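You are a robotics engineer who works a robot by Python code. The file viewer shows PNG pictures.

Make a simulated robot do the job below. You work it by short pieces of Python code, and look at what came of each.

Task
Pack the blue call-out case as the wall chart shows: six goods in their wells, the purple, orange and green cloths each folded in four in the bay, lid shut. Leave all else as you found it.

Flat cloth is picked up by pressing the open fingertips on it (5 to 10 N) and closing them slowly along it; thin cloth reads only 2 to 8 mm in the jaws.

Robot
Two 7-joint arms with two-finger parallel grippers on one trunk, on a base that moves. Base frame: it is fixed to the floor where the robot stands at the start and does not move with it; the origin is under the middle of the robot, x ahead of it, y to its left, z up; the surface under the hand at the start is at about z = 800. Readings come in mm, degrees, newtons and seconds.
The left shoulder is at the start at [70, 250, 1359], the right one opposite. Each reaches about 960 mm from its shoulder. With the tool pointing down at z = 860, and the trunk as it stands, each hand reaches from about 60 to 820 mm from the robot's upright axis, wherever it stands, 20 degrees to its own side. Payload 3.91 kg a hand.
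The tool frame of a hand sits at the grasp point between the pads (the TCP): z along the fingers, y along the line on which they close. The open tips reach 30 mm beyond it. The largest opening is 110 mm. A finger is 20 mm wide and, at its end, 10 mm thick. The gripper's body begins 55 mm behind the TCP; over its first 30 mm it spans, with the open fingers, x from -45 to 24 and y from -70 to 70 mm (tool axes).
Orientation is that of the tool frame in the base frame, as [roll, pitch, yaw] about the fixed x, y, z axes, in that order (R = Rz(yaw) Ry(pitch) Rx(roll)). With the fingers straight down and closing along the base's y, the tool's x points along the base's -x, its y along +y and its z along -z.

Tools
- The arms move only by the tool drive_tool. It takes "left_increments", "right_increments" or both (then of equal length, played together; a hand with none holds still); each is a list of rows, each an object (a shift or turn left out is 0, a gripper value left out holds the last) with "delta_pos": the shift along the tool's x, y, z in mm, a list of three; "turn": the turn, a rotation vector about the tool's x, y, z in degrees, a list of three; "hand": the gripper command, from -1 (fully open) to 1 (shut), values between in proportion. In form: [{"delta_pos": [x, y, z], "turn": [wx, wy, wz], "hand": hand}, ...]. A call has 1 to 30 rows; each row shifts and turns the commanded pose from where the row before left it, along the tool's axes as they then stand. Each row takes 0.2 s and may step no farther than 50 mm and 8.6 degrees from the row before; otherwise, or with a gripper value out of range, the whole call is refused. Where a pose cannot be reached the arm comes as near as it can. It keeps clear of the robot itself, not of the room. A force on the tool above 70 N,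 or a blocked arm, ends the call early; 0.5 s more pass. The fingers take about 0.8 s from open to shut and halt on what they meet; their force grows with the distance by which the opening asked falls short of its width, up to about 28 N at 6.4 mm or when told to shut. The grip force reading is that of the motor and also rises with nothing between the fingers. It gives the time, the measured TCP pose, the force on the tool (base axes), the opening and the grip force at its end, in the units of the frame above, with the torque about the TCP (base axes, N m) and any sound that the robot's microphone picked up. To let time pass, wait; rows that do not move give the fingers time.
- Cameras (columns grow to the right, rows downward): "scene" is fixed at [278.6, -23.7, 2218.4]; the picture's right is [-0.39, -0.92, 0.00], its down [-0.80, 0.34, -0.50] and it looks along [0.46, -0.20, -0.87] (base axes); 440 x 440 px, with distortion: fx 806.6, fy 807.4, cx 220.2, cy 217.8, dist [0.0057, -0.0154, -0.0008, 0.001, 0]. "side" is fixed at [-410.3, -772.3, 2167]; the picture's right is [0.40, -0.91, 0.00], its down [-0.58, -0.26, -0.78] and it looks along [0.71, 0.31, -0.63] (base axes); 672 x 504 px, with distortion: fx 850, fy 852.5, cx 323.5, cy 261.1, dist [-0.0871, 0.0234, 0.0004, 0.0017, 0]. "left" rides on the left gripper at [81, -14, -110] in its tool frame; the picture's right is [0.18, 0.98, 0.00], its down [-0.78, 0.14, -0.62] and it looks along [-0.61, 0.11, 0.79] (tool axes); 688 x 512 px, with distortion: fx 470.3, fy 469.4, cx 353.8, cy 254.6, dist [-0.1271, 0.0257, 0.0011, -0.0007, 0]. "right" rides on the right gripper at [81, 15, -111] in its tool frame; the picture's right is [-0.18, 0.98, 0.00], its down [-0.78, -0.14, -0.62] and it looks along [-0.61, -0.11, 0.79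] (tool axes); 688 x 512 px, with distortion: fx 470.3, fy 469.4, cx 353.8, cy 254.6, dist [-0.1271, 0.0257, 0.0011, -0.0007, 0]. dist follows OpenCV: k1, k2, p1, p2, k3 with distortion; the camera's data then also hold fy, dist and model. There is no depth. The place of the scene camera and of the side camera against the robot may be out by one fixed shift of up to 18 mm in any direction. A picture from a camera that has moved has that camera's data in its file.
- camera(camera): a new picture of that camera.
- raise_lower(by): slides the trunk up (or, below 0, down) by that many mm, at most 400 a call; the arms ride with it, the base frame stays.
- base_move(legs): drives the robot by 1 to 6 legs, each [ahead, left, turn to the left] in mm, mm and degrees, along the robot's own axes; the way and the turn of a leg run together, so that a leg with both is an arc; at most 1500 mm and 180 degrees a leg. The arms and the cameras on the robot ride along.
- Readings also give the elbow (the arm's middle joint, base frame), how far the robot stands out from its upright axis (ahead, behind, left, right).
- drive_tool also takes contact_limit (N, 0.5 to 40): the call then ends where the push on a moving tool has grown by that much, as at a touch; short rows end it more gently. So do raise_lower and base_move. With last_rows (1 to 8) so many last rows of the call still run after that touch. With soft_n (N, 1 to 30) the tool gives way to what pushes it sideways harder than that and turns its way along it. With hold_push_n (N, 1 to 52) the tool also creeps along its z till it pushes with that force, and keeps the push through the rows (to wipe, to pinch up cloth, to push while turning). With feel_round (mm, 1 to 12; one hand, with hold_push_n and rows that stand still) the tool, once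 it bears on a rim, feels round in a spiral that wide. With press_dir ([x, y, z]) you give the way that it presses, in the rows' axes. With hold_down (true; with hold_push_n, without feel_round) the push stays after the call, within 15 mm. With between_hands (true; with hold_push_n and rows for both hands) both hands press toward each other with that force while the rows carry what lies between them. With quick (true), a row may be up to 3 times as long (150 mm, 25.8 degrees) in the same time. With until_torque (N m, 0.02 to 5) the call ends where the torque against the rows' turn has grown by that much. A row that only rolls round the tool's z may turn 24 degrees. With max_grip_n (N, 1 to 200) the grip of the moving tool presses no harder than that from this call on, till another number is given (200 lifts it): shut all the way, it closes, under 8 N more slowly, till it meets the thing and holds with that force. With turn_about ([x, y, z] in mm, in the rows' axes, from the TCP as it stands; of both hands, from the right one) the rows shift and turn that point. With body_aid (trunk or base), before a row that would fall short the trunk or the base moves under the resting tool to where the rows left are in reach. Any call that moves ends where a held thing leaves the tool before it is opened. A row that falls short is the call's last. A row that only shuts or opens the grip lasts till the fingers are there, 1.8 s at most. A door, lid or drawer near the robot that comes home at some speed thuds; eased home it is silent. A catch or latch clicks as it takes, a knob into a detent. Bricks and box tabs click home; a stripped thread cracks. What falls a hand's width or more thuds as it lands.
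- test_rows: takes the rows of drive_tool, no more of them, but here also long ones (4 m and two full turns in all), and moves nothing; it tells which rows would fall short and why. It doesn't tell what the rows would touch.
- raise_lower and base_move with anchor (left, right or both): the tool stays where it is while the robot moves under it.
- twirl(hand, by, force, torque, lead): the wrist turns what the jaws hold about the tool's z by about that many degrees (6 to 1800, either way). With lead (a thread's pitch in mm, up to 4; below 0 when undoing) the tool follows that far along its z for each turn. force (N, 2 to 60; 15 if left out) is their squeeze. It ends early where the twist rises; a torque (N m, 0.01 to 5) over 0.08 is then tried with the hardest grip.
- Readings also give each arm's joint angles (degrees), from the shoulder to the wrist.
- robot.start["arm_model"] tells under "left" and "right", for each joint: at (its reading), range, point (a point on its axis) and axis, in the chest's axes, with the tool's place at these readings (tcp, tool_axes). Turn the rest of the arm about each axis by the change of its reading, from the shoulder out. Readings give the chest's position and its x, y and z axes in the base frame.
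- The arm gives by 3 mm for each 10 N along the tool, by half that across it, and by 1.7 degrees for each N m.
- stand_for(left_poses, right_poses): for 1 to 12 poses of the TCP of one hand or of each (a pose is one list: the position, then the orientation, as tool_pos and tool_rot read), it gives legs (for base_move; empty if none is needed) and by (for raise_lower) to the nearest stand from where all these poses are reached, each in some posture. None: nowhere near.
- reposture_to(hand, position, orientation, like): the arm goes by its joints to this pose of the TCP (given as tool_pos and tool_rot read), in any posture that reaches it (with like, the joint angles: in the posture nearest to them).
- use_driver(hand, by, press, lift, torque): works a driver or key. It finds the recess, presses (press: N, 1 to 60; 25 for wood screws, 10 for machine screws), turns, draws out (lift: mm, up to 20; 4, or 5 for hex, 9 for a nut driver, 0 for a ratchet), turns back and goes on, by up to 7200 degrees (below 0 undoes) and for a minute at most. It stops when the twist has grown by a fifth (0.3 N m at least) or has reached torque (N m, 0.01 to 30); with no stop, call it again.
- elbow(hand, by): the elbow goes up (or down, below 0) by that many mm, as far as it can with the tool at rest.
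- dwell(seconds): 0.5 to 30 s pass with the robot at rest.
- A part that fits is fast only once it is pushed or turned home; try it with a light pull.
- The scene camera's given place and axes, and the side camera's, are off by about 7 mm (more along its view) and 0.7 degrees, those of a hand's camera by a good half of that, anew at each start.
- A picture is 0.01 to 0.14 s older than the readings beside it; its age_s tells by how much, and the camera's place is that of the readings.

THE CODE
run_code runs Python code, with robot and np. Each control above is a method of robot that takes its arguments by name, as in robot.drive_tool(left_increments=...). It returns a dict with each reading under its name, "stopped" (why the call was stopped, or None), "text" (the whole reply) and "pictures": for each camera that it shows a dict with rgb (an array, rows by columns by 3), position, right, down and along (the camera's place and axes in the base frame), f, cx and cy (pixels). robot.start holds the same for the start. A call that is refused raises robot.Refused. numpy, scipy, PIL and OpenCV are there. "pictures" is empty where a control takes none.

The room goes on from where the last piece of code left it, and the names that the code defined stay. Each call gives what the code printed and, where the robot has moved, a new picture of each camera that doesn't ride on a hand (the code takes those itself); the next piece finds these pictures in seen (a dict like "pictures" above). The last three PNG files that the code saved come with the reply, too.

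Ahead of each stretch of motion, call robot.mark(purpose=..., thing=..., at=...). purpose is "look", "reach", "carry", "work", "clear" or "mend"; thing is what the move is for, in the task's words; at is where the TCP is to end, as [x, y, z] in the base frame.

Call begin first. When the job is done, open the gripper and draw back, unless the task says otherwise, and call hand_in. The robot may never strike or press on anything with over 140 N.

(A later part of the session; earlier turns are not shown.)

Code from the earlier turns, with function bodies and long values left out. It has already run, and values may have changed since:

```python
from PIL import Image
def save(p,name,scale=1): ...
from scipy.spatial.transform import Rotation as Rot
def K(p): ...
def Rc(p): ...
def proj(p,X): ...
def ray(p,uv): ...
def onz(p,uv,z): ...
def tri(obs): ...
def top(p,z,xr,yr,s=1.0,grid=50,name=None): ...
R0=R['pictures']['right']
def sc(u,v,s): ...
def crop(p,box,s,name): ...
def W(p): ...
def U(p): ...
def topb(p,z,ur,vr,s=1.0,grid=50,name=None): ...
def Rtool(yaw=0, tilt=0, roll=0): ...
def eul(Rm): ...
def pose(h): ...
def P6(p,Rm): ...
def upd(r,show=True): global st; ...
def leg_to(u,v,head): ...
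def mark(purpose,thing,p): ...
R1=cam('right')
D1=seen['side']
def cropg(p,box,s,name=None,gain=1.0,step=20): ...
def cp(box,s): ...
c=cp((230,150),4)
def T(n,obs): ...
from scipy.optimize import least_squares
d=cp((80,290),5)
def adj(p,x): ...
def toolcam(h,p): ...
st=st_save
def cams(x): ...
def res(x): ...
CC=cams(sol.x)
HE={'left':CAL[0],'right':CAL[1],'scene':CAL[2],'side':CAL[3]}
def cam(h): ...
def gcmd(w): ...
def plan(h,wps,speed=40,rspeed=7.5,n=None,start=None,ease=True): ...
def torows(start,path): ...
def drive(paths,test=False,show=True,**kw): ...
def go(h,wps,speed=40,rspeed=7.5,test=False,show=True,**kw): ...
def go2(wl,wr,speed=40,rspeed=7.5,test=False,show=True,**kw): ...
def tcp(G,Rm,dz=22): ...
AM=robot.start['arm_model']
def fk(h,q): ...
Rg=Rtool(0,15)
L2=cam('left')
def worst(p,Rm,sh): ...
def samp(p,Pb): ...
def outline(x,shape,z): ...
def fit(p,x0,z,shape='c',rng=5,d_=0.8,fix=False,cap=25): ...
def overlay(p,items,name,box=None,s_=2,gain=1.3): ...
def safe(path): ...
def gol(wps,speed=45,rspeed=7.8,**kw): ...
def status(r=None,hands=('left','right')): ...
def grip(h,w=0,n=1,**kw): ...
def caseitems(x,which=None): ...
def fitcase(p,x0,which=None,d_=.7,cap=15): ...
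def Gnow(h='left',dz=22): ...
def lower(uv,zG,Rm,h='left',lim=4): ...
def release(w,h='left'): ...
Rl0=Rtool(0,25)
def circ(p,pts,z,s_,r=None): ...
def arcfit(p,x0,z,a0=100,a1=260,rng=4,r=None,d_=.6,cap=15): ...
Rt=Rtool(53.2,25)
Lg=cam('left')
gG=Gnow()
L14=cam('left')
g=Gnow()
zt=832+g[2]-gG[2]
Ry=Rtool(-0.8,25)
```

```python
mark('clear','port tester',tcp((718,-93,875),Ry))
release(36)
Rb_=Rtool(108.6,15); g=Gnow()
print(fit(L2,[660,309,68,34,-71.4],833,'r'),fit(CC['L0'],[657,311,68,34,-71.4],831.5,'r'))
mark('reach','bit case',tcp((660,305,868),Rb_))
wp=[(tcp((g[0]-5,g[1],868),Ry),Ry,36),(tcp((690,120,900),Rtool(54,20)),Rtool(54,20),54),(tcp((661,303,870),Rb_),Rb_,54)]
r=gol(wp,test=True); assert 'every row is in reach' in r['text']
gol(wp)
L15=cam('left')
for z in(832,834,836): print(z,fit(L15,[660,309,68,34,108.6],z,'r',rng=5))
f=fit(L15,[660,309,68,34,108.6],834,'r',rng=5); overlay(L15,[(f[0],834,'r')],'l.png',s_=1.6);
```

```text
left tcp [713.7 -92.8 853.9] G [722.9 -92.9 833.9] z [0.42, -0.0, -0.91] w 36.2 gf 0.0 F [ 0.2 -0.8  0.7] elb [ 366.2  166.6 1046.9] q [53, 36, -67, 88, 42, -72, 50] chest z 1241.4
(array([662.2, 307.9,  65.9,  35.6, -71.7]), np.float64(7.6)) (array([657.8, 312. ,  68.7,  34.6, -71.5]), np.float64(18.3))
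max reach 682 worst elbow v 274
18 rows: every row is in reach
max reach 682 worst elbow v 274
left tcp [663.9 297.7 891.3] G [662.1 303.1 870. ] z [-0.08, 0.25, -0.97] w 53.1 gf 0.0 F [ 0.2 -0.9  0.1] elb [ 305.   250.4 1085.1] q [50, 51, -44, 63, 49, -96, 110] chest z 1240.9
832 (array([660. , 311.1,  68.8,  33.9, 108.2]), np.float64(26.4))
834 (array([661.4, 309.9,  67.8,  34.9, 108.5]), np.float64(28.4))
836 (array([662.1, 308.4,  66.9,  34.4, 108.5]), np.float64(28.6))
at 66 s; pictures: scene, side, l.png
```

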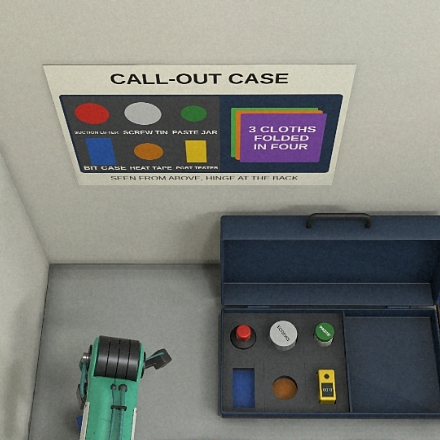

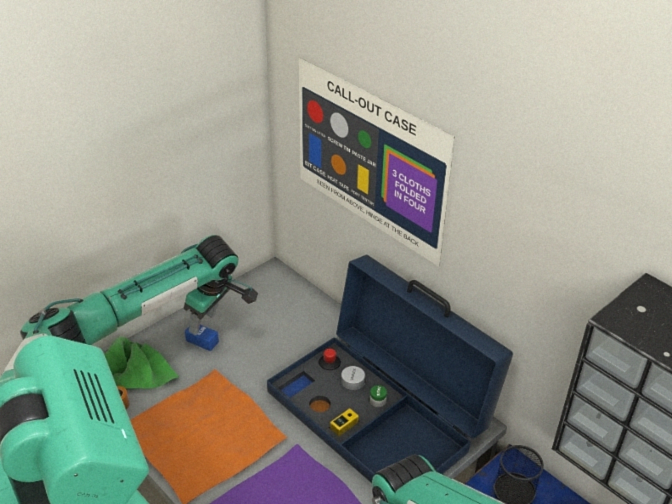

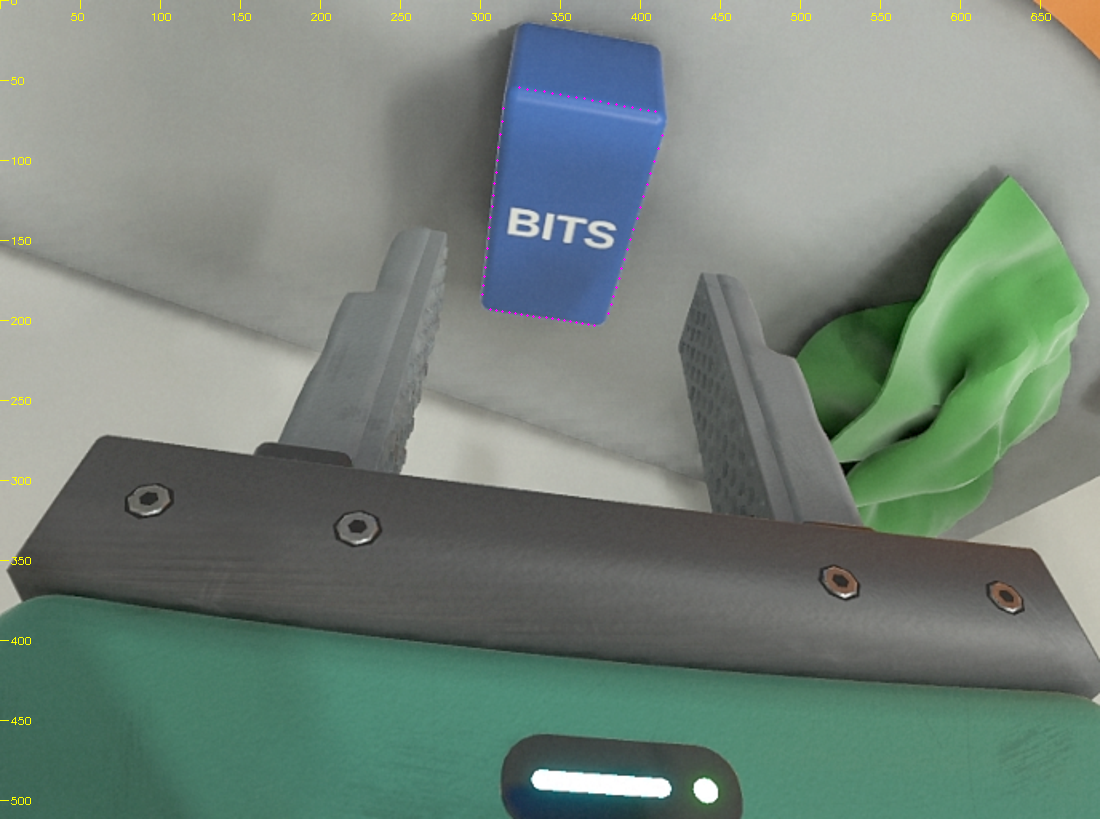

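```python
gol([(tcp((661,310,850),Rb_),Rb_),(tcp((661,310.7,828),Rb_),Rb_,50)],speed=18,show=False)
grip('left',0,max_grip_n=20)
Lg=cam('left'); gG=Gnow(); Lgreen1=Lg
for z in(831,833,835): print(z,fit(Lg,[661,310.7,68,35,108.5],z,'r',rng=2))
save(Lg,'a.png',1.2)
assert 30<st['left_gripper_width']<38
mark('carry','bit case',tcp((724,54.5,833),Rg))
gol([(tcp((665,295,872),Rtool(100,15)),Rtool(100,15)),(tcp((700,150,885),Rtool(40,15)),Rtool(40,15)),(tcp((722,54.5,863),Rg),Rg)],speed=42)
L16=cam('left'); 
overlay(L16,list(caseitems(np.array([772,-19.6,819.5,-.1])).values()),'l.png',s_=1.7);
```

```text
max reach 696 worst elbow v 271
left tcp [663.1 305.1 850.3] G [661.4 310.6 829.1] z [-0.08, 0.25, -0.97] w 35.5 gf 16.4 F [ 0.  -1.3  1.4] elb [ 305.3  241.9 1071. ] q [48, 49, -44, 59, 48, -91, 110] chest z 1240.9
831 (array([660.1, 312.4,  69.5,  35.2, 108.8]), np.float64(27.3))
833 (array([661.1, 310.5,  68.2,  34.4, 108.8]), np.float64(27.4))
835 (array([661.9, 308.6,  66.9,  33.6, 108.7]), np.float64(27.5))
max reach 685 worst elbow v 277
left tcp [717.   54.5 884.3] G [722.6  54.4 863. ] z [0.26, -0.0, -0.97] w 35.5 gf 16.6 F [-0.1 -0.5 -1.1] elb [ 333.3  220.1 1072. ] q [53, 45, -56, 82, 57, -78, 30] chest z 1241.8
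at 72 s; pictures: scene, side, a.png, l.png
```

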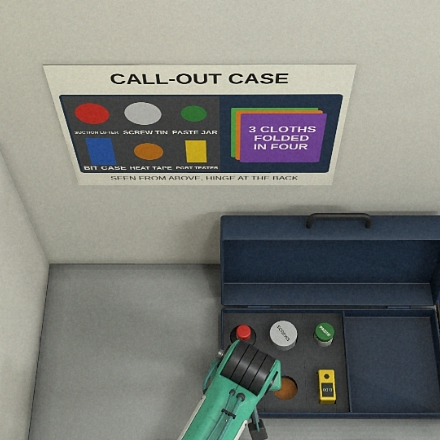

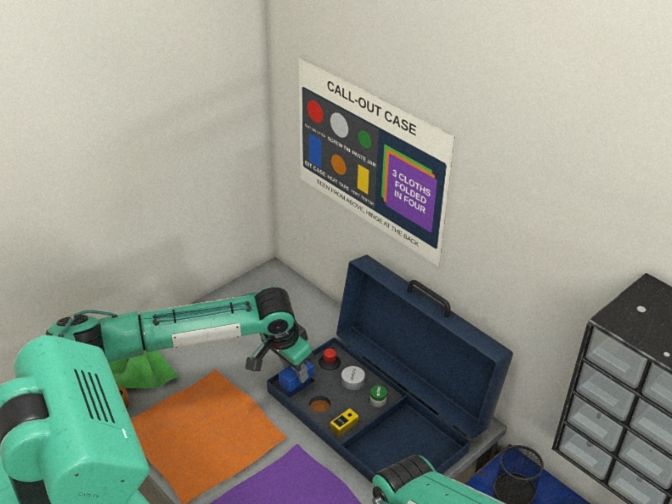

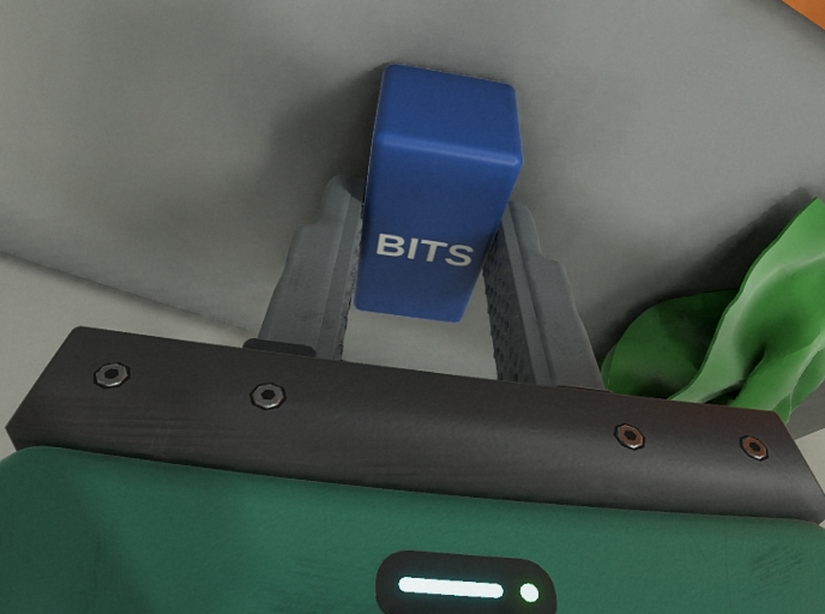

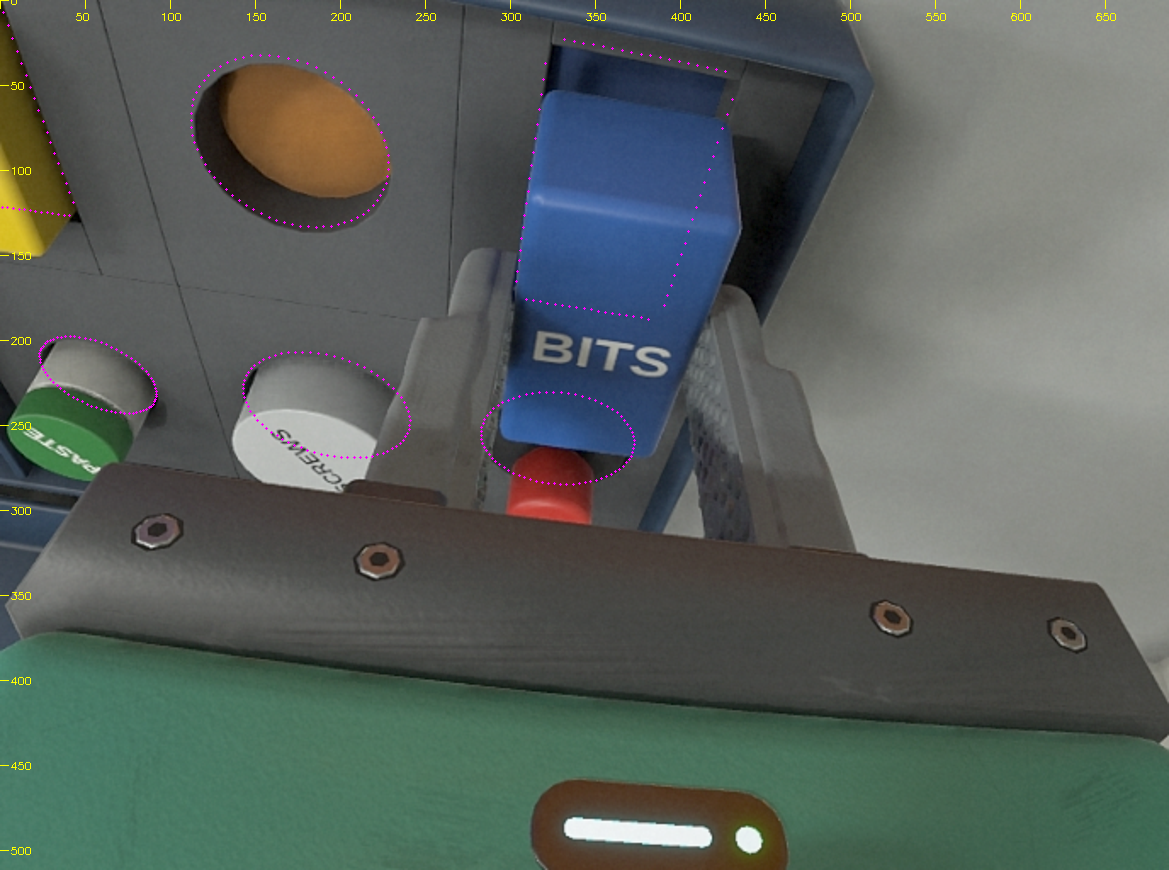

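```python
g=Gnow()
def edge(p,u0,vr,z,rng=4):
    o=[]
    for v_ in vr:
        us=np.arange(u0-rng,u0+rng,.1); sc_=np.zeros(len(us))
        for dv in(-2,-1,0,1,2):
            A,_=samp(p,np.c_[us+.5,0*us+v_+dv,0*us+z]); C_,_=samp(p,np.c_[us-.5,0*us+v_+dv,0*us+z]); sc_+=np.linalg.norm(A-C_,axis=1)
        o.append(round(us[np.argmax(sc_)],1))
    return o
print('well',edge(L16,689,(42,54,66),819.5),U(onz(L16,[sc(551,44,1.7),sc(739,80,1.7)],819.5)))
print('foot',edge(L16,689,(43,54,65),g[2]-26.6))
print('tester ref: well',edge(L14,696,(-103,-94,-85),819.5),'foot',edge(L14,696,(-102,-94,-86),862.7-26.3))
zt=832+g[2]-gG[2]; print(fit(L16,[g[0],g[1],68,35,0],zt,'r',rng=2),g)
print(fitcase(L16,[773,-19.6,819.5,0],['orange','blue']))
```

```text
well [np.float64(689.3), np.float64(689.4), np.float64(689.4)] [[689.5  35.8 819.5]
 [689.4  74.4 819.5]]
foot [np.float64(689.4), np.float64(689.5), np.float64(689.4)]
tester ref: well [np.float64(696.2), np.float64(696.2), np.float64(696.3)] foot [np.float64(697.5), np.float64(697.9), np.float64(697.3)]
(array([724.8,  54.5,  69.4,  35.8,   0.2]), np.float64(28.7)) [722.6  54.4 863. ]
(array([774. , -19.3, 819.2,   0.1]), np.float64(18.4))
at 72 s; pictures: none, as the robot has not moved
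```

```python
r=go('left',[(tcp((724.6,55,853),Rg),Rg),(tcp((724.6,55,829.5),Rg),Rg)],speed=6,contact_limit=4)
save(cam('left'),'l.png',1.2)
Dc=adj(D1,HE['side'])
print('tape',U(onz(Dc,d(186,517),840)),U(onz(Dc,d(193,572),802)),[fit(Dc,[410,274,20],z) for z in(836,840,844)])
```

```text
STOPPED: stopped in row 8 (left hand): the force on the tool changed by as much as was asked; the commanded pose now lies on the row's line, as far along as the tool got
left tcp [719.   54.8 855.7] G [724.8  54.8 834.5] z [0.27, 0.0, -0.96] w 35.5 gf 17.2 F [ 0.2 -0.7  1.1] elb [ 332.8  216.6 1065.2] q [52, 44, -58, 80, 56, -74, 30] chest z 1241.4
tape [413.2 273.4 840. ] [412.6 277.9 802. ] [(array([413.9, 277.2,  20.9]), np.float64(13.0)), (array([412.4, 273.8,  20.8]), np.float64(13.0)), (array([411. , 270.3,  20.8]), np.float64(13.1))]
at 74 s; pictures: scene, side, l.png
```

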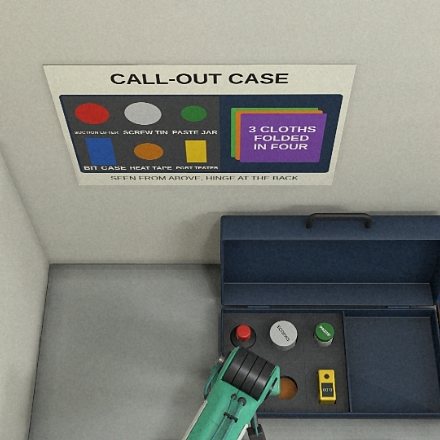

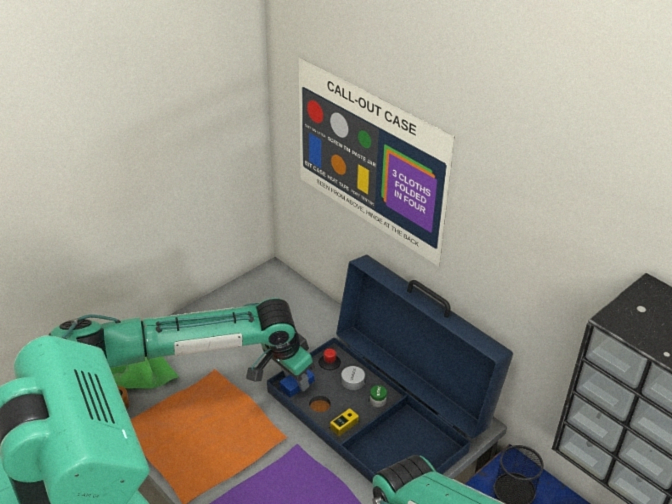

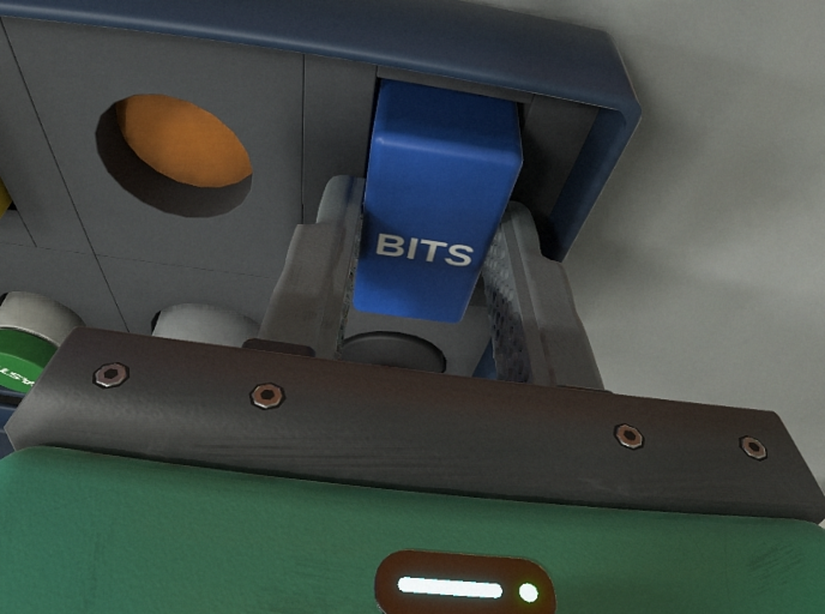

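```python
mark('clear','bit case',tcp((720,55,875),Rg))
release(43)
Rv=Rtool(0,0); g=Gnow()
mark('reach','heat tape',tcp((415,272,885),Rv))
wp=[(tcp((g[0]-5,g[1],870),Rg),Rg,43),(tcp((540,170,905),Rtool(0,6)),Rtool(0,6),64),(tcp((415,272,882),Rv),Rv,64)]
r=gol(wp,test=True); assert 'every row is in reach' in r['text']
gol(wp)
L17=cam('left')
for z in(836,839,842): print(z,fit(L17,[417,273,20.8],z,rng=7))
f=fit(L17,[417,273,20.8],839,rng=7); overlay(L17,[(f[0],839,'c')],'l.png',s_=1.6);
```

```text
left tcp [718.9  55.3 855.3] G [724.7  55.3 834.1] z [0.26, 0.0, -0.96] w 43.5 gf 0.0 F [ 0.  -0.9  0. ] elb [ 332.8  216.6 1065.2] q [52, 44, -58, 80, 56, -74, 30] chest z 1241.4
max reach 615 worst elbow v 354
12 rows: every row is in reach
max reach 615 worst elbow v 354
left tcp [414.4 270.9 905.2] G [414.3 270.9 883.2] z [-0.01, 0.0, -1.0] w 64.3 gf 0.0 F [ 0.4 -0.7  0. ] elb [  92.2  350.6 1264.9] q [31, 95, -58, 110, 85, -64, 18] chest z 1241.6
836 (array([418. , 276.3,  20.8]), np.float64(26.0))
839 (array([416.6, 276. ,  20.4]), np.float64(26.1))
842 (array([415.3, 275.6,  20.1]), np.float64(26.2))
at 78 s; pictures: scene, side, l.png
```

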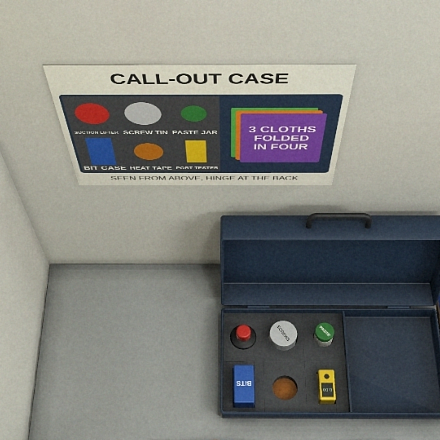

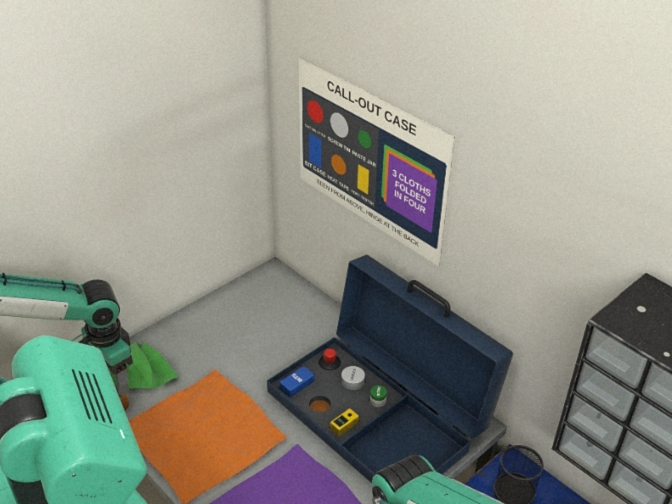

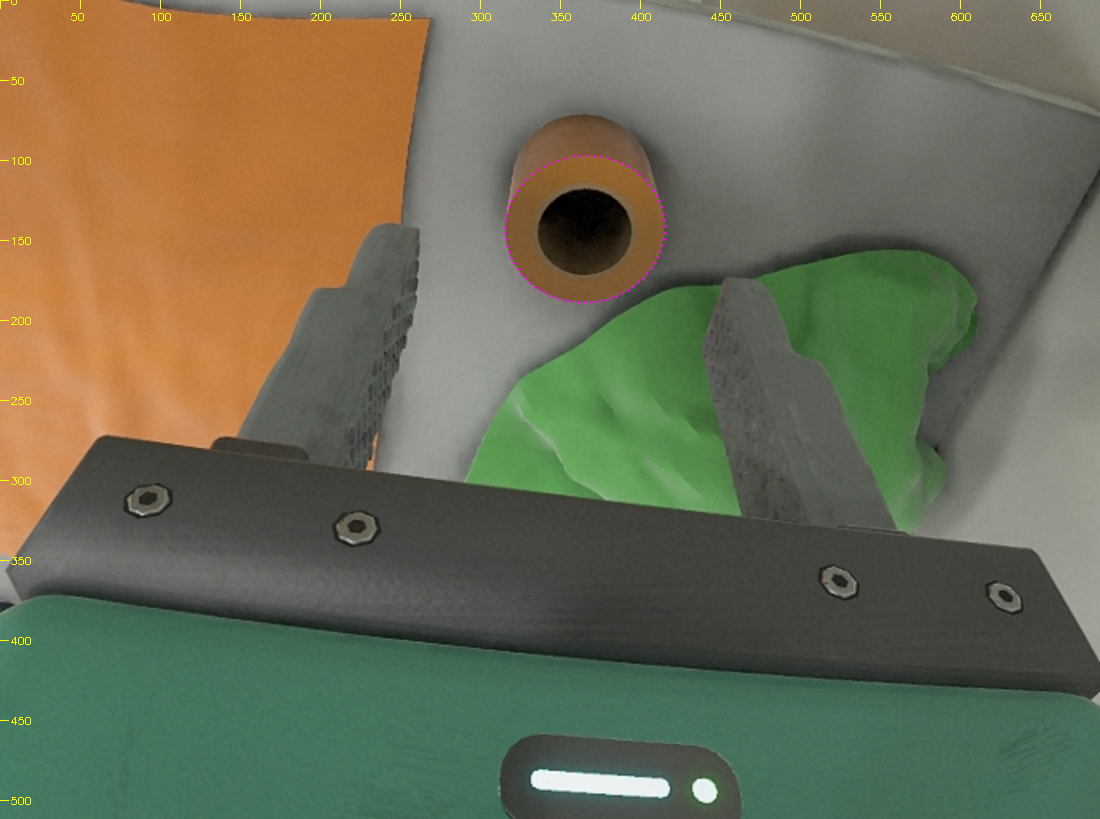

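```python
gol([(tcp((417.3,276,855),Rv),Rv),(tcp((417.3,276,828),Rv),Rv,58)],speed=20,show=False)
grip('left',0,max_grip_n=15)
Lg=cam('left'); gG=Gnow(); Lgreen2=Lg
for z in(836,838,840): print(z,fit(Lg,[417.3,276,20.6],z,rng=2))
print(arcfit(Lg,[417,276,20.6],802.5,120,240,r=20.6))
save(Lg,'a.png',1.2)
assert 35<st['left_gripper_width']<45
mark('carry','heat tape',tcp((725,-19,833),Rv))
gol([(tcp((425,262,872),Rv),Rv),(tcp((620,70,895),Rv),Rv),(tcp((724,-19,868),Rv),Rv)],speed=44)
L18=cam('left'); g=Gnow()
fw=arcfit(L18,[725,-19,22.5],819.5,100,260); fo=arcfit(L18,[g[0],g[1],20.6],g[2]-(gG[2]-802.5),115,245,rng=3); print(fw,fo,g)
overlay(L18,[(fw[0],819.5,'c'),(fo[0],g[2]-(gG[2]-802.5),'c')],'l.png',box=(230,20,480,270),s_=4);
```

```text
max reach 503 worst elbow v 355
left tcp [417.7 276.2 849.5] G [417.7 276.  827.5] z [0.0, -0.01, -1.0] w 40.0 gf 13.1 F [ 0.  -0.8  0.5] elb [ 107.5  350.6 1235.9] q [28, 91, -60, 105, 82, -59, 17] chest z 1241.6
836 (array([417.8, 276.2,  20.7]), np.float64(25.5))
838 (array([416.5, 276. ,  20.4]), np.float64(25.5))
840 (array([415.3, 275.8,  20.1]), np.float64(25.6))
(array([417. , 276. ,  19.1]), np.float64(20.6))
max reach 658 worst elbow v 355
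left tcp [725.2 -18.6 889.4] G [725.1 -18.6 867.4] z [-0.0, -0.0, -1.0] w 40.0 gf 13.0 F [-0.  -0.4 -0.1] elb [ 393.2  154.3 1077.1] q [60, 33, -60, 71, 62, -92, 31] chest z 1241.0
(array([724.2, -19.1,  22.4]), np.float64(19.3)) (array([724.7, -18.7,  20.6]), np.float64(20.9)) [725.1 -18.6 867.4]
at 84 s; pictures: scene, side, a.png, l.png
```

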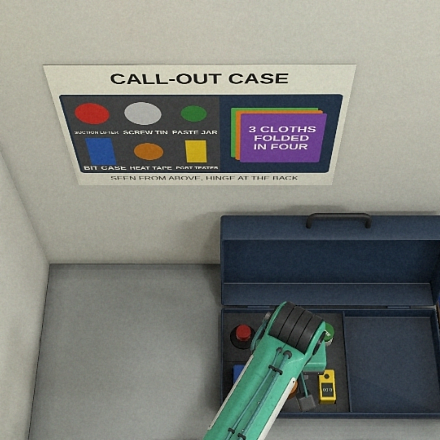

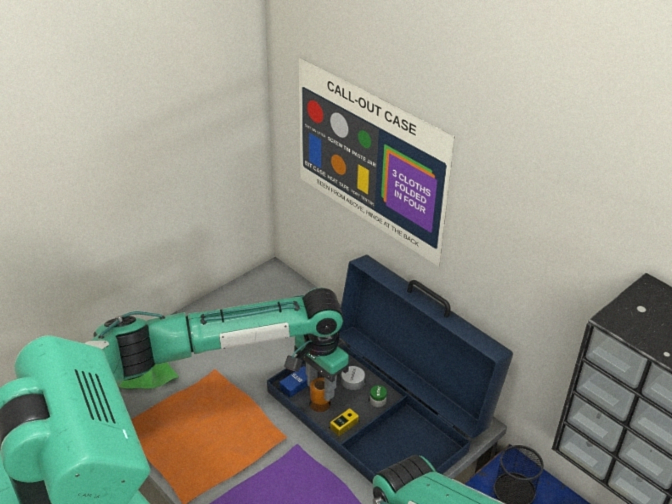

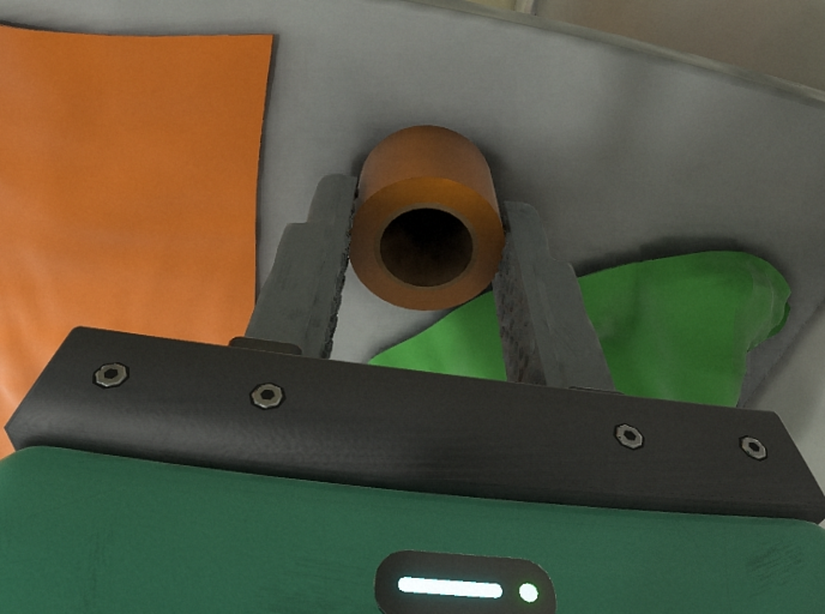

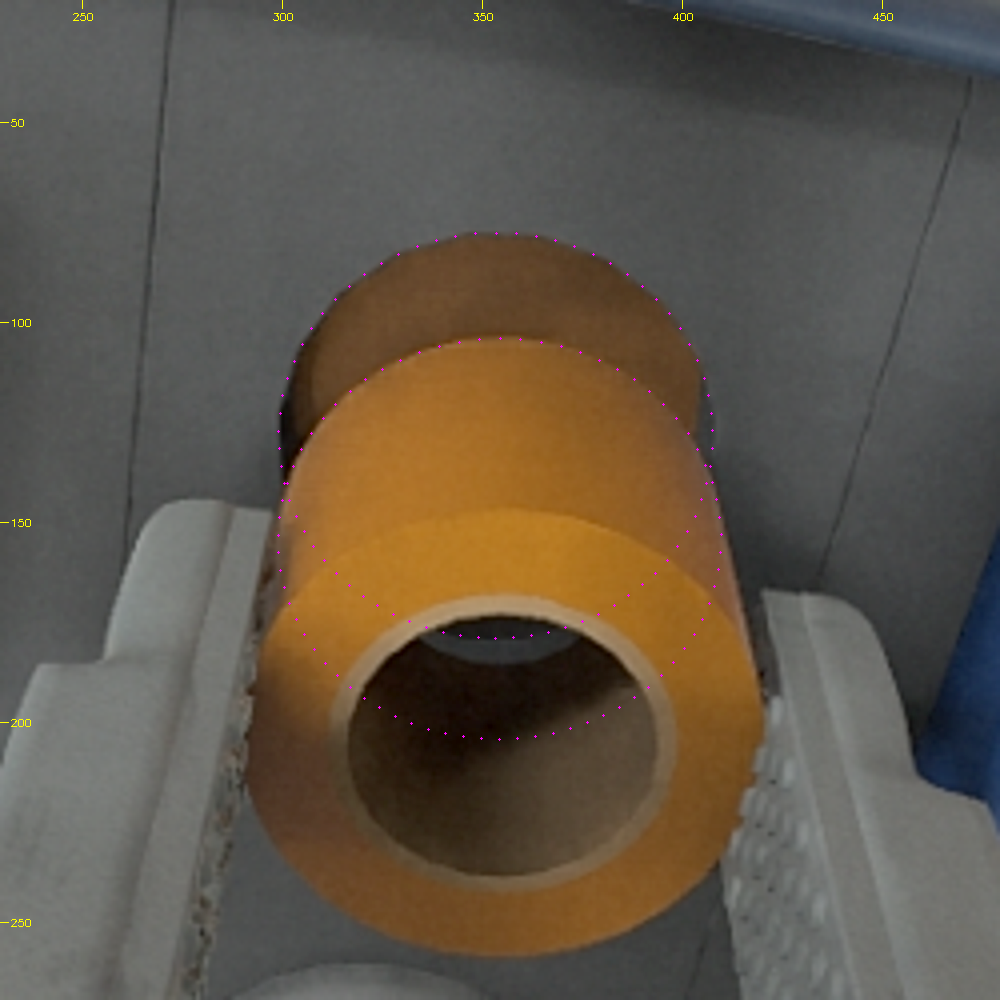

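```python
r=go('left',[(tcp((724.3,-19,855),Rv),Rv),(tcp((724.3,-19,828.5),Rv),Rv)],speed=7,contact_limit=4)
save(cam('left'),'l.png',1.2)
```

```text
STOPPED: stopped in row 8 (left hand): the force on the tool changed by as much as was asked; the commanded pose now lies on the row's line, as far along as the tool got
left tcp [724.  -17.4 855. ] G [724.1 -17.4 833. ] z [0.01, 0.0, -1.0] w 40.0 gf 13.4 F [ 0.1 -0.4  1.1] elb [ 388.8  149.2 1063.1] q [57, 33, -60, 69, 61, -89, 30] chest z 1241.0
at 86 s; pictures: scene, side, l.png
```

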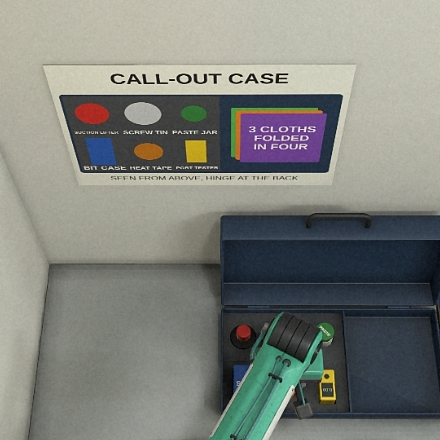

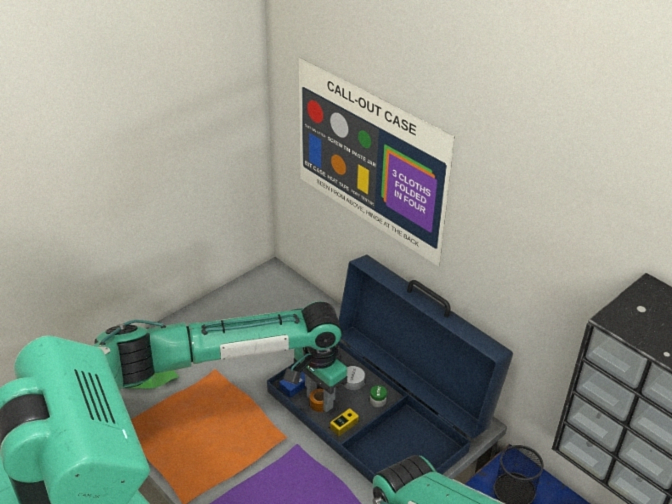

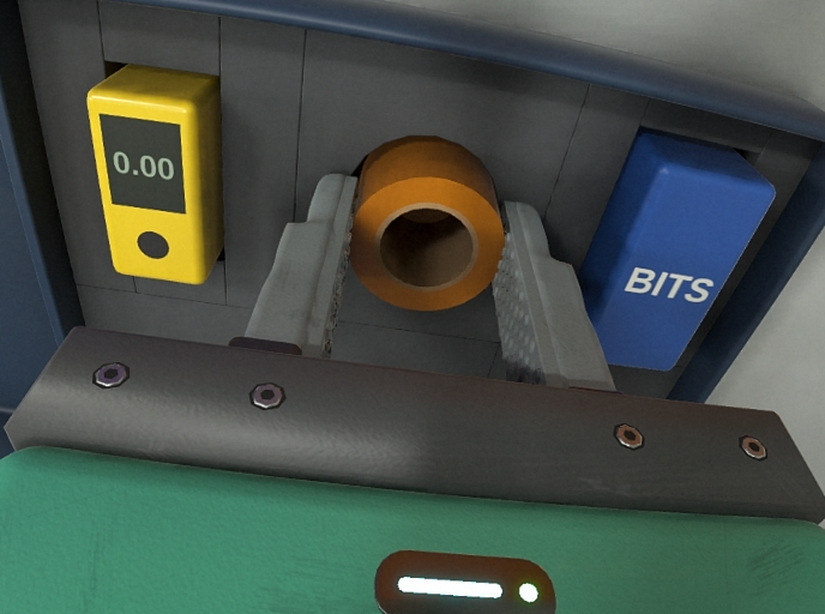

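```python
mark('clear','heat tape',tcp((724,-18,880),Rv))
release(49)
def ik(h,pb,Rm,q0,w=0.02):
    Ca=np.array(st['chest axes']).T; cpz=np.array(st['chest position']); rg=np.array(AM[h]['range'])
    pt=Ca.T@(W(pb)-cpz); Rt_=Ca.T@Rm
    def f(q):
        p,R_,_=fk(h,q); return np.r_[p-pt,300*Rot.from_matrix(R_@Rt_.T).as_rotvec(),w*(q-q0)]
    r_=least_squares(f,np.clip(q0,rg[:,0]+1,rg[:,1]-1),bounds=(rg[:,0],rg[:,1])); p,R_,pts=fk(h,r_.x)
    return r_.x,U(Ca@pts[3]+cpz),np.linalg.norm(r_.fun[:6])
RL=Rtool(-90,0); RR=Rtool(90,0)
for q0 in([40,60,60,100,-60,70,-30],[40,60,-60,100,-60,70,-100],[40,60,60,100,-60,-70,30],[40,60,-60,100,60,-70,30]):
    print(ik('right',(405,-262,900),RR,np.array(q0,float)))
print(ik('left',(405,-90,900),RL,np.array(st['left_joint angles'])))
print(U(onz(Lgreen2,sc(273,35,1.2),803)),U(onz(adj(R0,np.zeros(6)),c(1062,132),803)))
a_=[topb(p,803,(330,680),(-350,450),1.5,50) for p in (adj(D1,HE['side']),adj(R1,HE['right']))]
Image.fromarray(np.vstack(a_)).save('t.png')
```

```text
left tcp [724.1 -18.4 854.8] G [724.2 -18.4 832.8] z [0.0, 0.0, -1.0] w 49.0 gf 0.0 F [-0.  -0.4  0.5] elb [ 388.8  149.2 1063.1] q [57, 33, -60, 69, 61, -89, 30] chest z 1241.0
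(array([  39.8,    9.8,  -66.6,  114. , -134.8,  115. ,  172. ]), array([ 347.4, -599. ,  941.8]), np.float64(4.0815269896061155))
(array([  71.6,   14.1,  -96.9,  114.2, -111. ,   87.1, -168.7]), array([ 458.8, -627.6, 1115.8]), np.float64(0.006703749713153162))
(array([107.9, -23. , 147. , 124.8, -80.2, -69.9, 172. ]), array([ 448.1, -402.6, 1339.8]), np.float64(321.795913538284))
(array([ 58.9,  14.3, -84.7, 114.2,  61.1, -99.2,   5.7]), array([ 423.8, -628.8, 1040.7]), np.float64(0.004607652857380712))
(array([ 51.7,  53.9, -75.6, 132. ,  62.2, -91.8, -14.7]), array([ 293.7,  263.5, 1087.9]), np.float64(0.0065591291772420755))
[378.4 227.6 803. ] [619.8 -48.7 803. ]
at 87 s; pictures: scene, side, t.png
```

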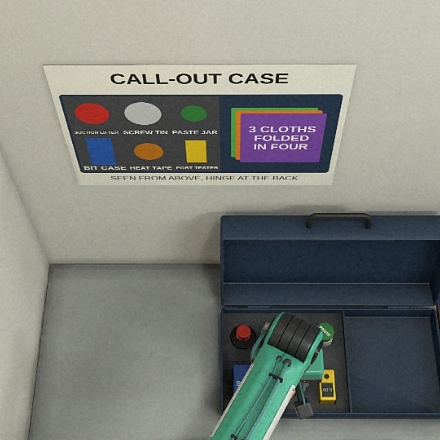

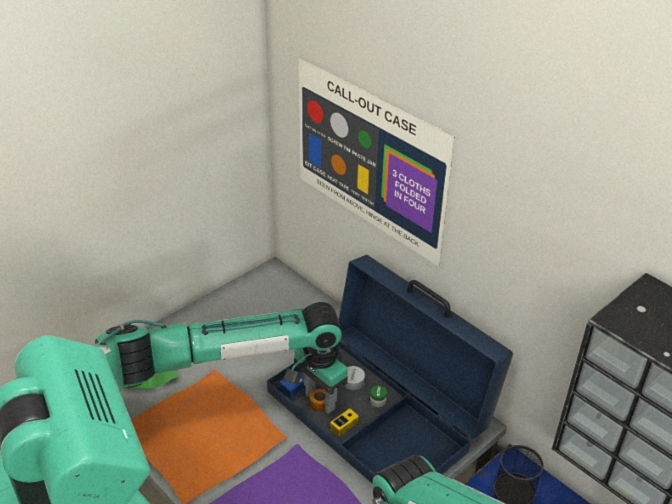

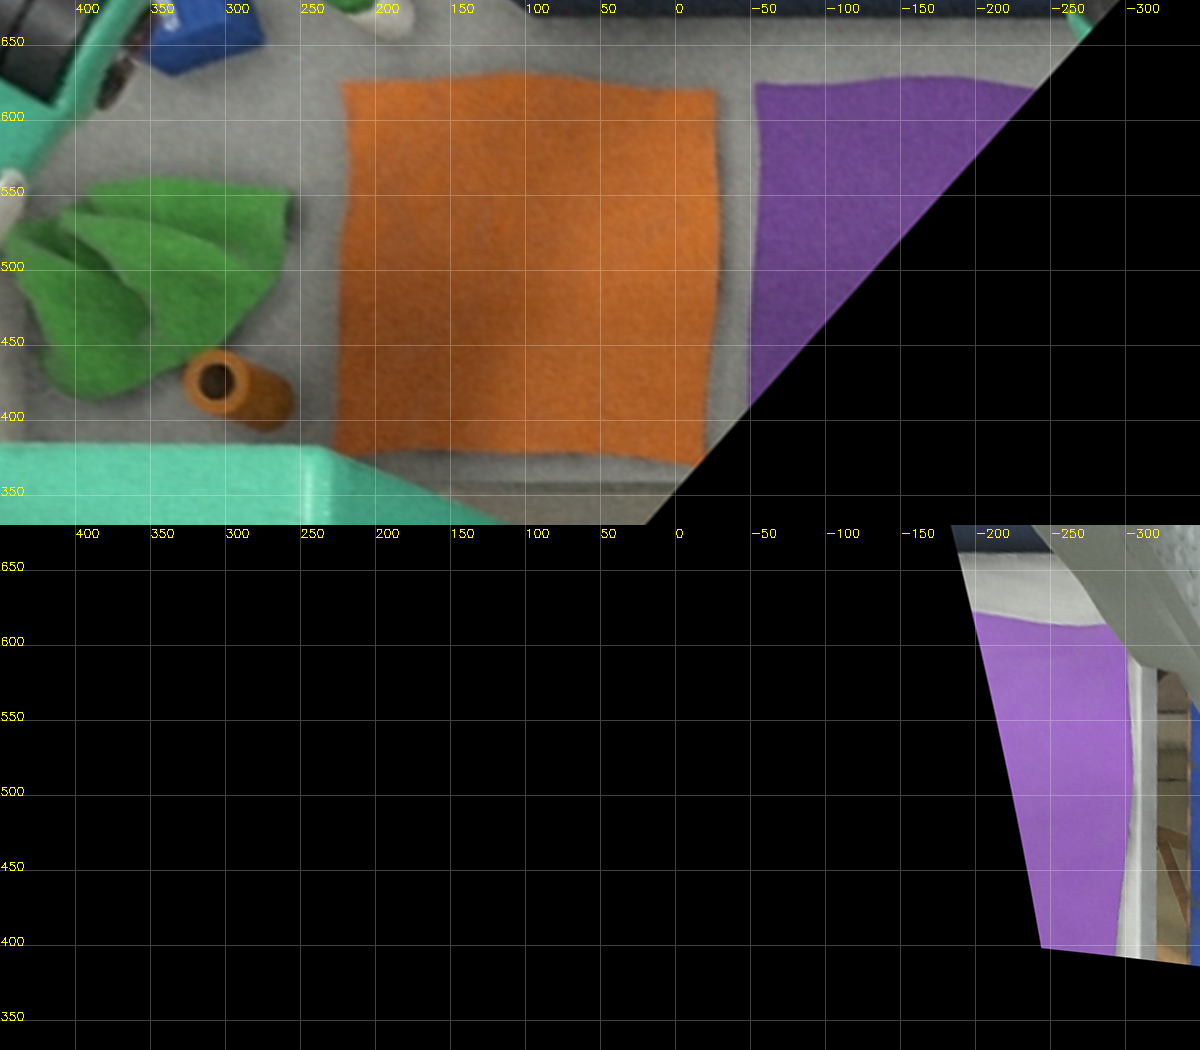

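```python
qT,el,e=ik('right',(410,-265,980),RR,np.array([55,40,-70,110,65,-90,5.])); print(qT,el,e)
Ca=np.array(st['chest axes']).T; cpz=np.array(st['chest position']); q0=np.array(st['right_joint angles'])
for t in np.linspace(0,1,9):
    p,R_,pts=fk('right',q0+t*(qT-q0)); print(round(t,2),U(Ca@p+cpz),'elb',U(Ca@pts[3]+cpz),np.round(U(Ca@R_[:,2]),2).tolist())
```

```text
[  64.5   13.2  -78.   117.6   69.9 -105.8    8.4] [ 444.  -621.8 1075.9] 0.00302234066997547
0.0 [ 464.6 -460.  1033.7] elb [ 373.7 -755.9 1427.9] [0.0, 0.0, -1.0]
0.12 [ 503.4 -516.1 1087.1] elb [ 268.5 -847.3 1434.6] [0.14, 0.43, -0.89]
0.25 [ 553.4 -585.7 1148. ] elb [ 171.3 -912.1 1382.3] [0.53, 0.65, -0.54]
0.38 [ 590.6 -676.3 1167.5] elb [ 112.3 -943.9 1284.5] [0.86, 0.47, -0.19]
0.5 [ 613.5 -723.  1109.7] elb [ 110.  -939.7 1169.4] [0.98, 0.15, -0.15]
0.62 [ 628.5 -656.1 1014.7] elb [ 164.8 -900.  1070.2] [0.91, 0.08, -0.41]
0.75 [ 607.  -492.4  957.3] elb [ 258.9 -828.7 1015.2] [0.66, 0.27, -0.71]
0.88 [ 521.  -333.   956.4] elb [ 362.6 -733.  1018.5] [0.26, 0.33, -0.91]
1.0 [ 409.9 -265.   980. ] elb [ 444.  -621.8 1075.9] [-0.0, 0.0, -1.0]
at 87 s; pictures: none, as the robot has not moved
```

```python
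SHOW=['left','right']
mark('reach','purple cloth',(410,-265,980))
try:
    r=upd(robot.reposture_to(hand='right',position=[float(x) for x in W((410,-265,980))],orientation=[float(x) for x in eul(RR)],like=[float(x) for x in qT]))
    R4=cam('right'); save(R4,'r.png',1.5)
except robot.Refused as e: print('refused',e)
```

```text
refused it found no way there; nothing moved
at 87 s; pictures: scene, side
```

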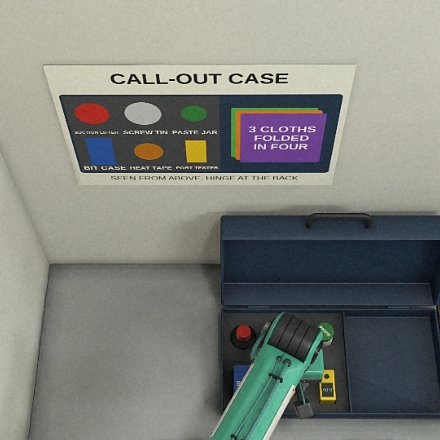

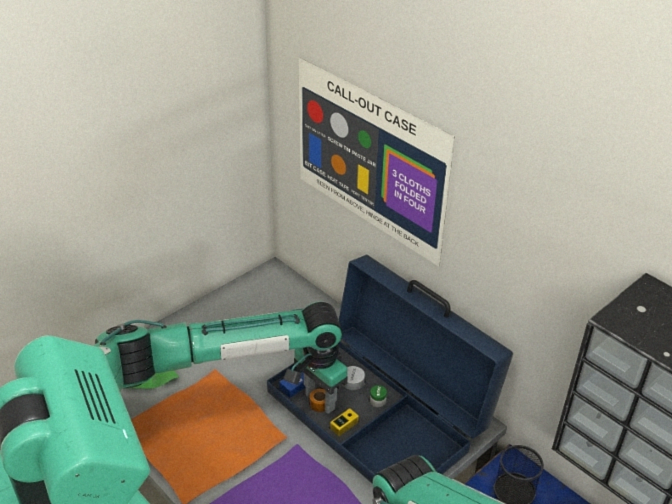

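```python
def devi(h,qa,qb):
    Pp=[];El=[]
    for t in np.linspace(0,1,13):
        p,R_,pts=fk(h,qa+t*(qb-qa)); Pp.append(U(Ca@p+cpz)); El.append(U(Ca@pts[3]+cpz))
    Pp=np.array(Pp); a_,b_=Pp[0],Pp[-1]; tt=np.clip((Pp-a_)@(b_-a_)/((b_-a_)@(b_-a_)),0,1)
    return np.linalg.norm(Pp-(a_+tt[:,None]*(b_-a_)),axis=1).max(),min(a_[2],b_[2])-Pp[:,2].min(),np.array(El)[:,1].min()
out=[]
for pb in[(410,-265,950),(500,-265,950),(450,-330,1000),(520,-400,1000)]:
  for yaw,tl in[(90,0),(60,20),(45,35),(0,30)]:
    for qq in([55,20,-75,110,65,-95,5.],[30,70,-60,110,75,-60,0.],[0,110,-30,115,85,-45,0.],[-30,130,10,115,95,-40,0.]):
        q,el,e=ik('right',pb,Rtool(yaw,tl),np.array(qq))
        if e<1 and q[5]<0: out.append((devi('right',q0,q),pb,yaw,tl,q,el))
out.sort(key=lambda o:o[0][0])
for o in out[:25]: print(np.round(o[0]),o[1:4],o[4].round(),o[5].round())
```

```text
[ 131.    0. -780.] ((520, -400, 1000), 45, 35) [-66. 143.  46. 128.  48. -34.  68.] [ 390. -780. 1362.]
[ 142.    0. -756.] ((520, -400, 1000), 60, 20) [-64. 147.  48. 121.  87. -38.  24.] [ 400. -754. 1381.]
[ 142.    0. -756.] ((520, -400, 1000), 60, 20) [-64. 147.  48. 121.  87. -38.  24.] [ 400. -754. 1381.]
[ 217.    9. -945.] ((410, -265, 950), 45, 35) [ 39.  22. -70. 133.  25. -91.  41.] [ 328. -679.  950.]
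[ 218.   10. -946.] ((410, -265, 950), 45, 35) [ 37.  21. -68. 133.  25. -92.  39.] [ 321. -675.  943.]
[ 239.    0. -947.] ((450, -330, 1000), 45, 35) [ 45.  32. -62. 136.  40. -89.  38.] [ 342. -744. 1004.]
[ 240.    0. -946.] ((450, -330, 1000), 45, 35) [ 44.  31. -60. 136.  40. -90.  36.] [ 337. -739.  995.]
[ 243.    4. -946.] ((450, -330, 1000), 45, 35) [ 40.  29. -57. 136.  38. -92.  33.] [ 326. -728.  977.]
[ 259.    8. -946.] ((410, -265, 950), 60, 20) [ 50.  20. -73. 126.  48. -94.  31.] [ 385. -670. 1004.]
[ 260.   11. -946.] ((410, -265, 950), 60, 20) [ 49.  20. -72. 126.  48. -96.  31.] [ 380. -667.  996.]
[ 263.   25. -947.] ((410, -265, 950), 0, 30) [  53.   11.  -84.  126.   27. -115.   95.] [ 404. -607. 1004.]
[ 263.   25. -947.] ((410, -265, 950), 0, 30) [  53.   11.  -84.  126.   27. -115.   95.] [ 404. -607. 1004.]
[ 272.    8. -945.] ((500, -265, 950), 45, 35) [ 44.  22. -66. 121.  34. -83.  34.] [ 356. -684.  979.]
[ 272.    8. -945.] ((500, -265, 950), 45, 35) [ 44.  22. -65. 121.  34. -83.  34.] [ 355. -683.  977.]
[ 277.   14. -946.] ((500, -265, 950), 45, 35) [ 39.  20. -60. 121.  31. -86.  29.] [ 336. -668.  953.]
[ 280.   12. -946.] ((450, -330, 1000), 0, 30) [  55.   21.  -73.  132.   33. -115.   87.] [ 403. -672. 1029.]
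[ 280.   12. -946.] ((450, -330, 1000), 0, 30) [  55.   21.  -73.  132.   33. -115.   87.] [ 403. -672. 1029.]
[ 282.    0. -945.] ((520, -400, 1000), 45, 35) [ 48.  43. -57. 128.  51. -77.  27.] [ 319. -809. 1046.]
[ 283.    2. -946.] ((450, -330, 1000), 60, 20) [ 58.  30. -67. 128.  61. -92.  27.] [ 389. -736. 1058.]
[ 285.    0. -946.] ((520, -400, 1000), 45, 35) [ 46.  42. -55. 128.  51. -79.  25.] [ 315. -804. 1036.]
[ 286.    5. -946.] ((450, -330, 1000), 60, 20) [ 54.  29. -64. 128.  59. -95.  25.] [ 382. -729. 1041.]
[ 290.    0. -946.] ((520, -400, 1000), 45, 35) [ 43.  40. -51. 128.  50. -81.  23.] [ 309. -794. 1018.]
[ 305.   24. -947.] ((410, -265, 950), 90, 0) [  63.   14.  -81.  116.   67. -103.    7.] [ 438. -627. 1066.]
[ 309.   29. -947.] ((410, -265, 950), 90, 0) [  61.   14.  -79.  116.   65. -105.    6.] [ 432. -625. 1054.]
[ 316.   10. -946.] ((500, -265, 950), 60, 20) [ 56.  21. -71. 114.  55. -88.  22.] [ 405. -674. 1035.]
at 87 s; pictures: none, as the robot has not moved
```

```python
pA=(500,-370,1000); RA=Rtool(65,18)
qA,el,e=ik('right',pA,RA,np.array([-60,143,45,121,87,-38,24.])); print(qA,el,e,devi('right',q0,qA))
for qq in([55,20,-75,110,65,-95,5.],[50,45,-70,115,75,-80,0.],[40,70,-70,115,80,-70,0.]):
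    qT,el,e=ik('right',(410,-265,960),RR,np.array(qq)); print(qT,el,e,devi('right',qA,qT))
```

```text
[-66.  147.   52.9 123.   87.8 -41.7  21.4] [ 405.3 -753.1 1371. ] 15.285398245127833 (np.float64(135.50194996014068), np.float64(0.0), np.float64(-755.9087555082876))
[  61.6   13.4  -78.4  116.9   66.6 -105.6    6.9] [ 435.  -623.2 1058.3] 0.001390029814073762 (np.float64(399.07536289095736), np.float64(83.78294884104344), np.float64(-946.5342814648219))
[  65.4   14.   -81.9  116.9   69.1 -101.9    8.5] [ 445.1 -627.4 1080.8] 0.004135218816943102 (np.float64(394.28975357923366), np.float64(76.85048547399958), np.float64(-946.500482521904))
[  66.9   14.2  -83.3  116.9   70.1 -100.4    9. ] [ 448.8 -628.6 1090.2] 0.006439626027866162 (np.float64(392.3388517323205), np.float64(73.99792740942496), np.float64(-946.490485665877))
at 87 s; pictures: none, as the robot has not moved
```

```python
pA=(520,-400,1000); RA=Rtool(60,20)
qA,el,e=ik('right',pA,RA,np.array([-60,143,45,121,87,-38,24.])); print(qA,el,e)
mark('reach','purple cloth',pA)
try:
    r=upd(robot.reposture_to(hand='right',position=[float(x) for x in W(pA)],orientation=[float(x) for x in eul(RA)],like=[float(x) for x in qA]))
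    R4=cam('right'); save(R4,'r.png',1.2)
    go('right',[((405,-262,900),RR,32)],test=True)
except robot.Refused as e: print('refused',e)
```

```text
[-63.9 147.   48.1 121.   87.2 -37.7  24. ] [ 400.4 -754.  1381.4] 0.0008312720348631928
left tcp [724.2 -17.9 855.2] G [724.3 -17.9 833.2] z [0.0, 0.0, -1.0] w 49.0 gf 0.1 F [-0.2 -0.4  0.5] elb [ 388.8  149.2 1063.1] q [57, 33, -60, 69, 61, -89, 30] chest z 1240.6
right tcp [ 520.2 -399.8 1000.4] G [ 523.9 -393.3  979.7] z [0.17, 0.3, -0.94] w 110.1 gf 0.1 F [0.5 0.6 0. ] elb [ 399.5 -759.1 1378.9] q [-64, 147, 49, 122, 87, -39, 25] chest z 1240.6
7 rows: right hand would fall short: row 1, 2, 3, 4, 5, 6, 7 (row 1: joint 1, 2 at its end (1 is at the shoulder); short by 11.0 mm and 2.0 degrees; another posture of the arm reaches the last pose; with body_aid the robot looks for a place from which the rows are in reach)
at 91 s; pictures: scene, side, r.png
```

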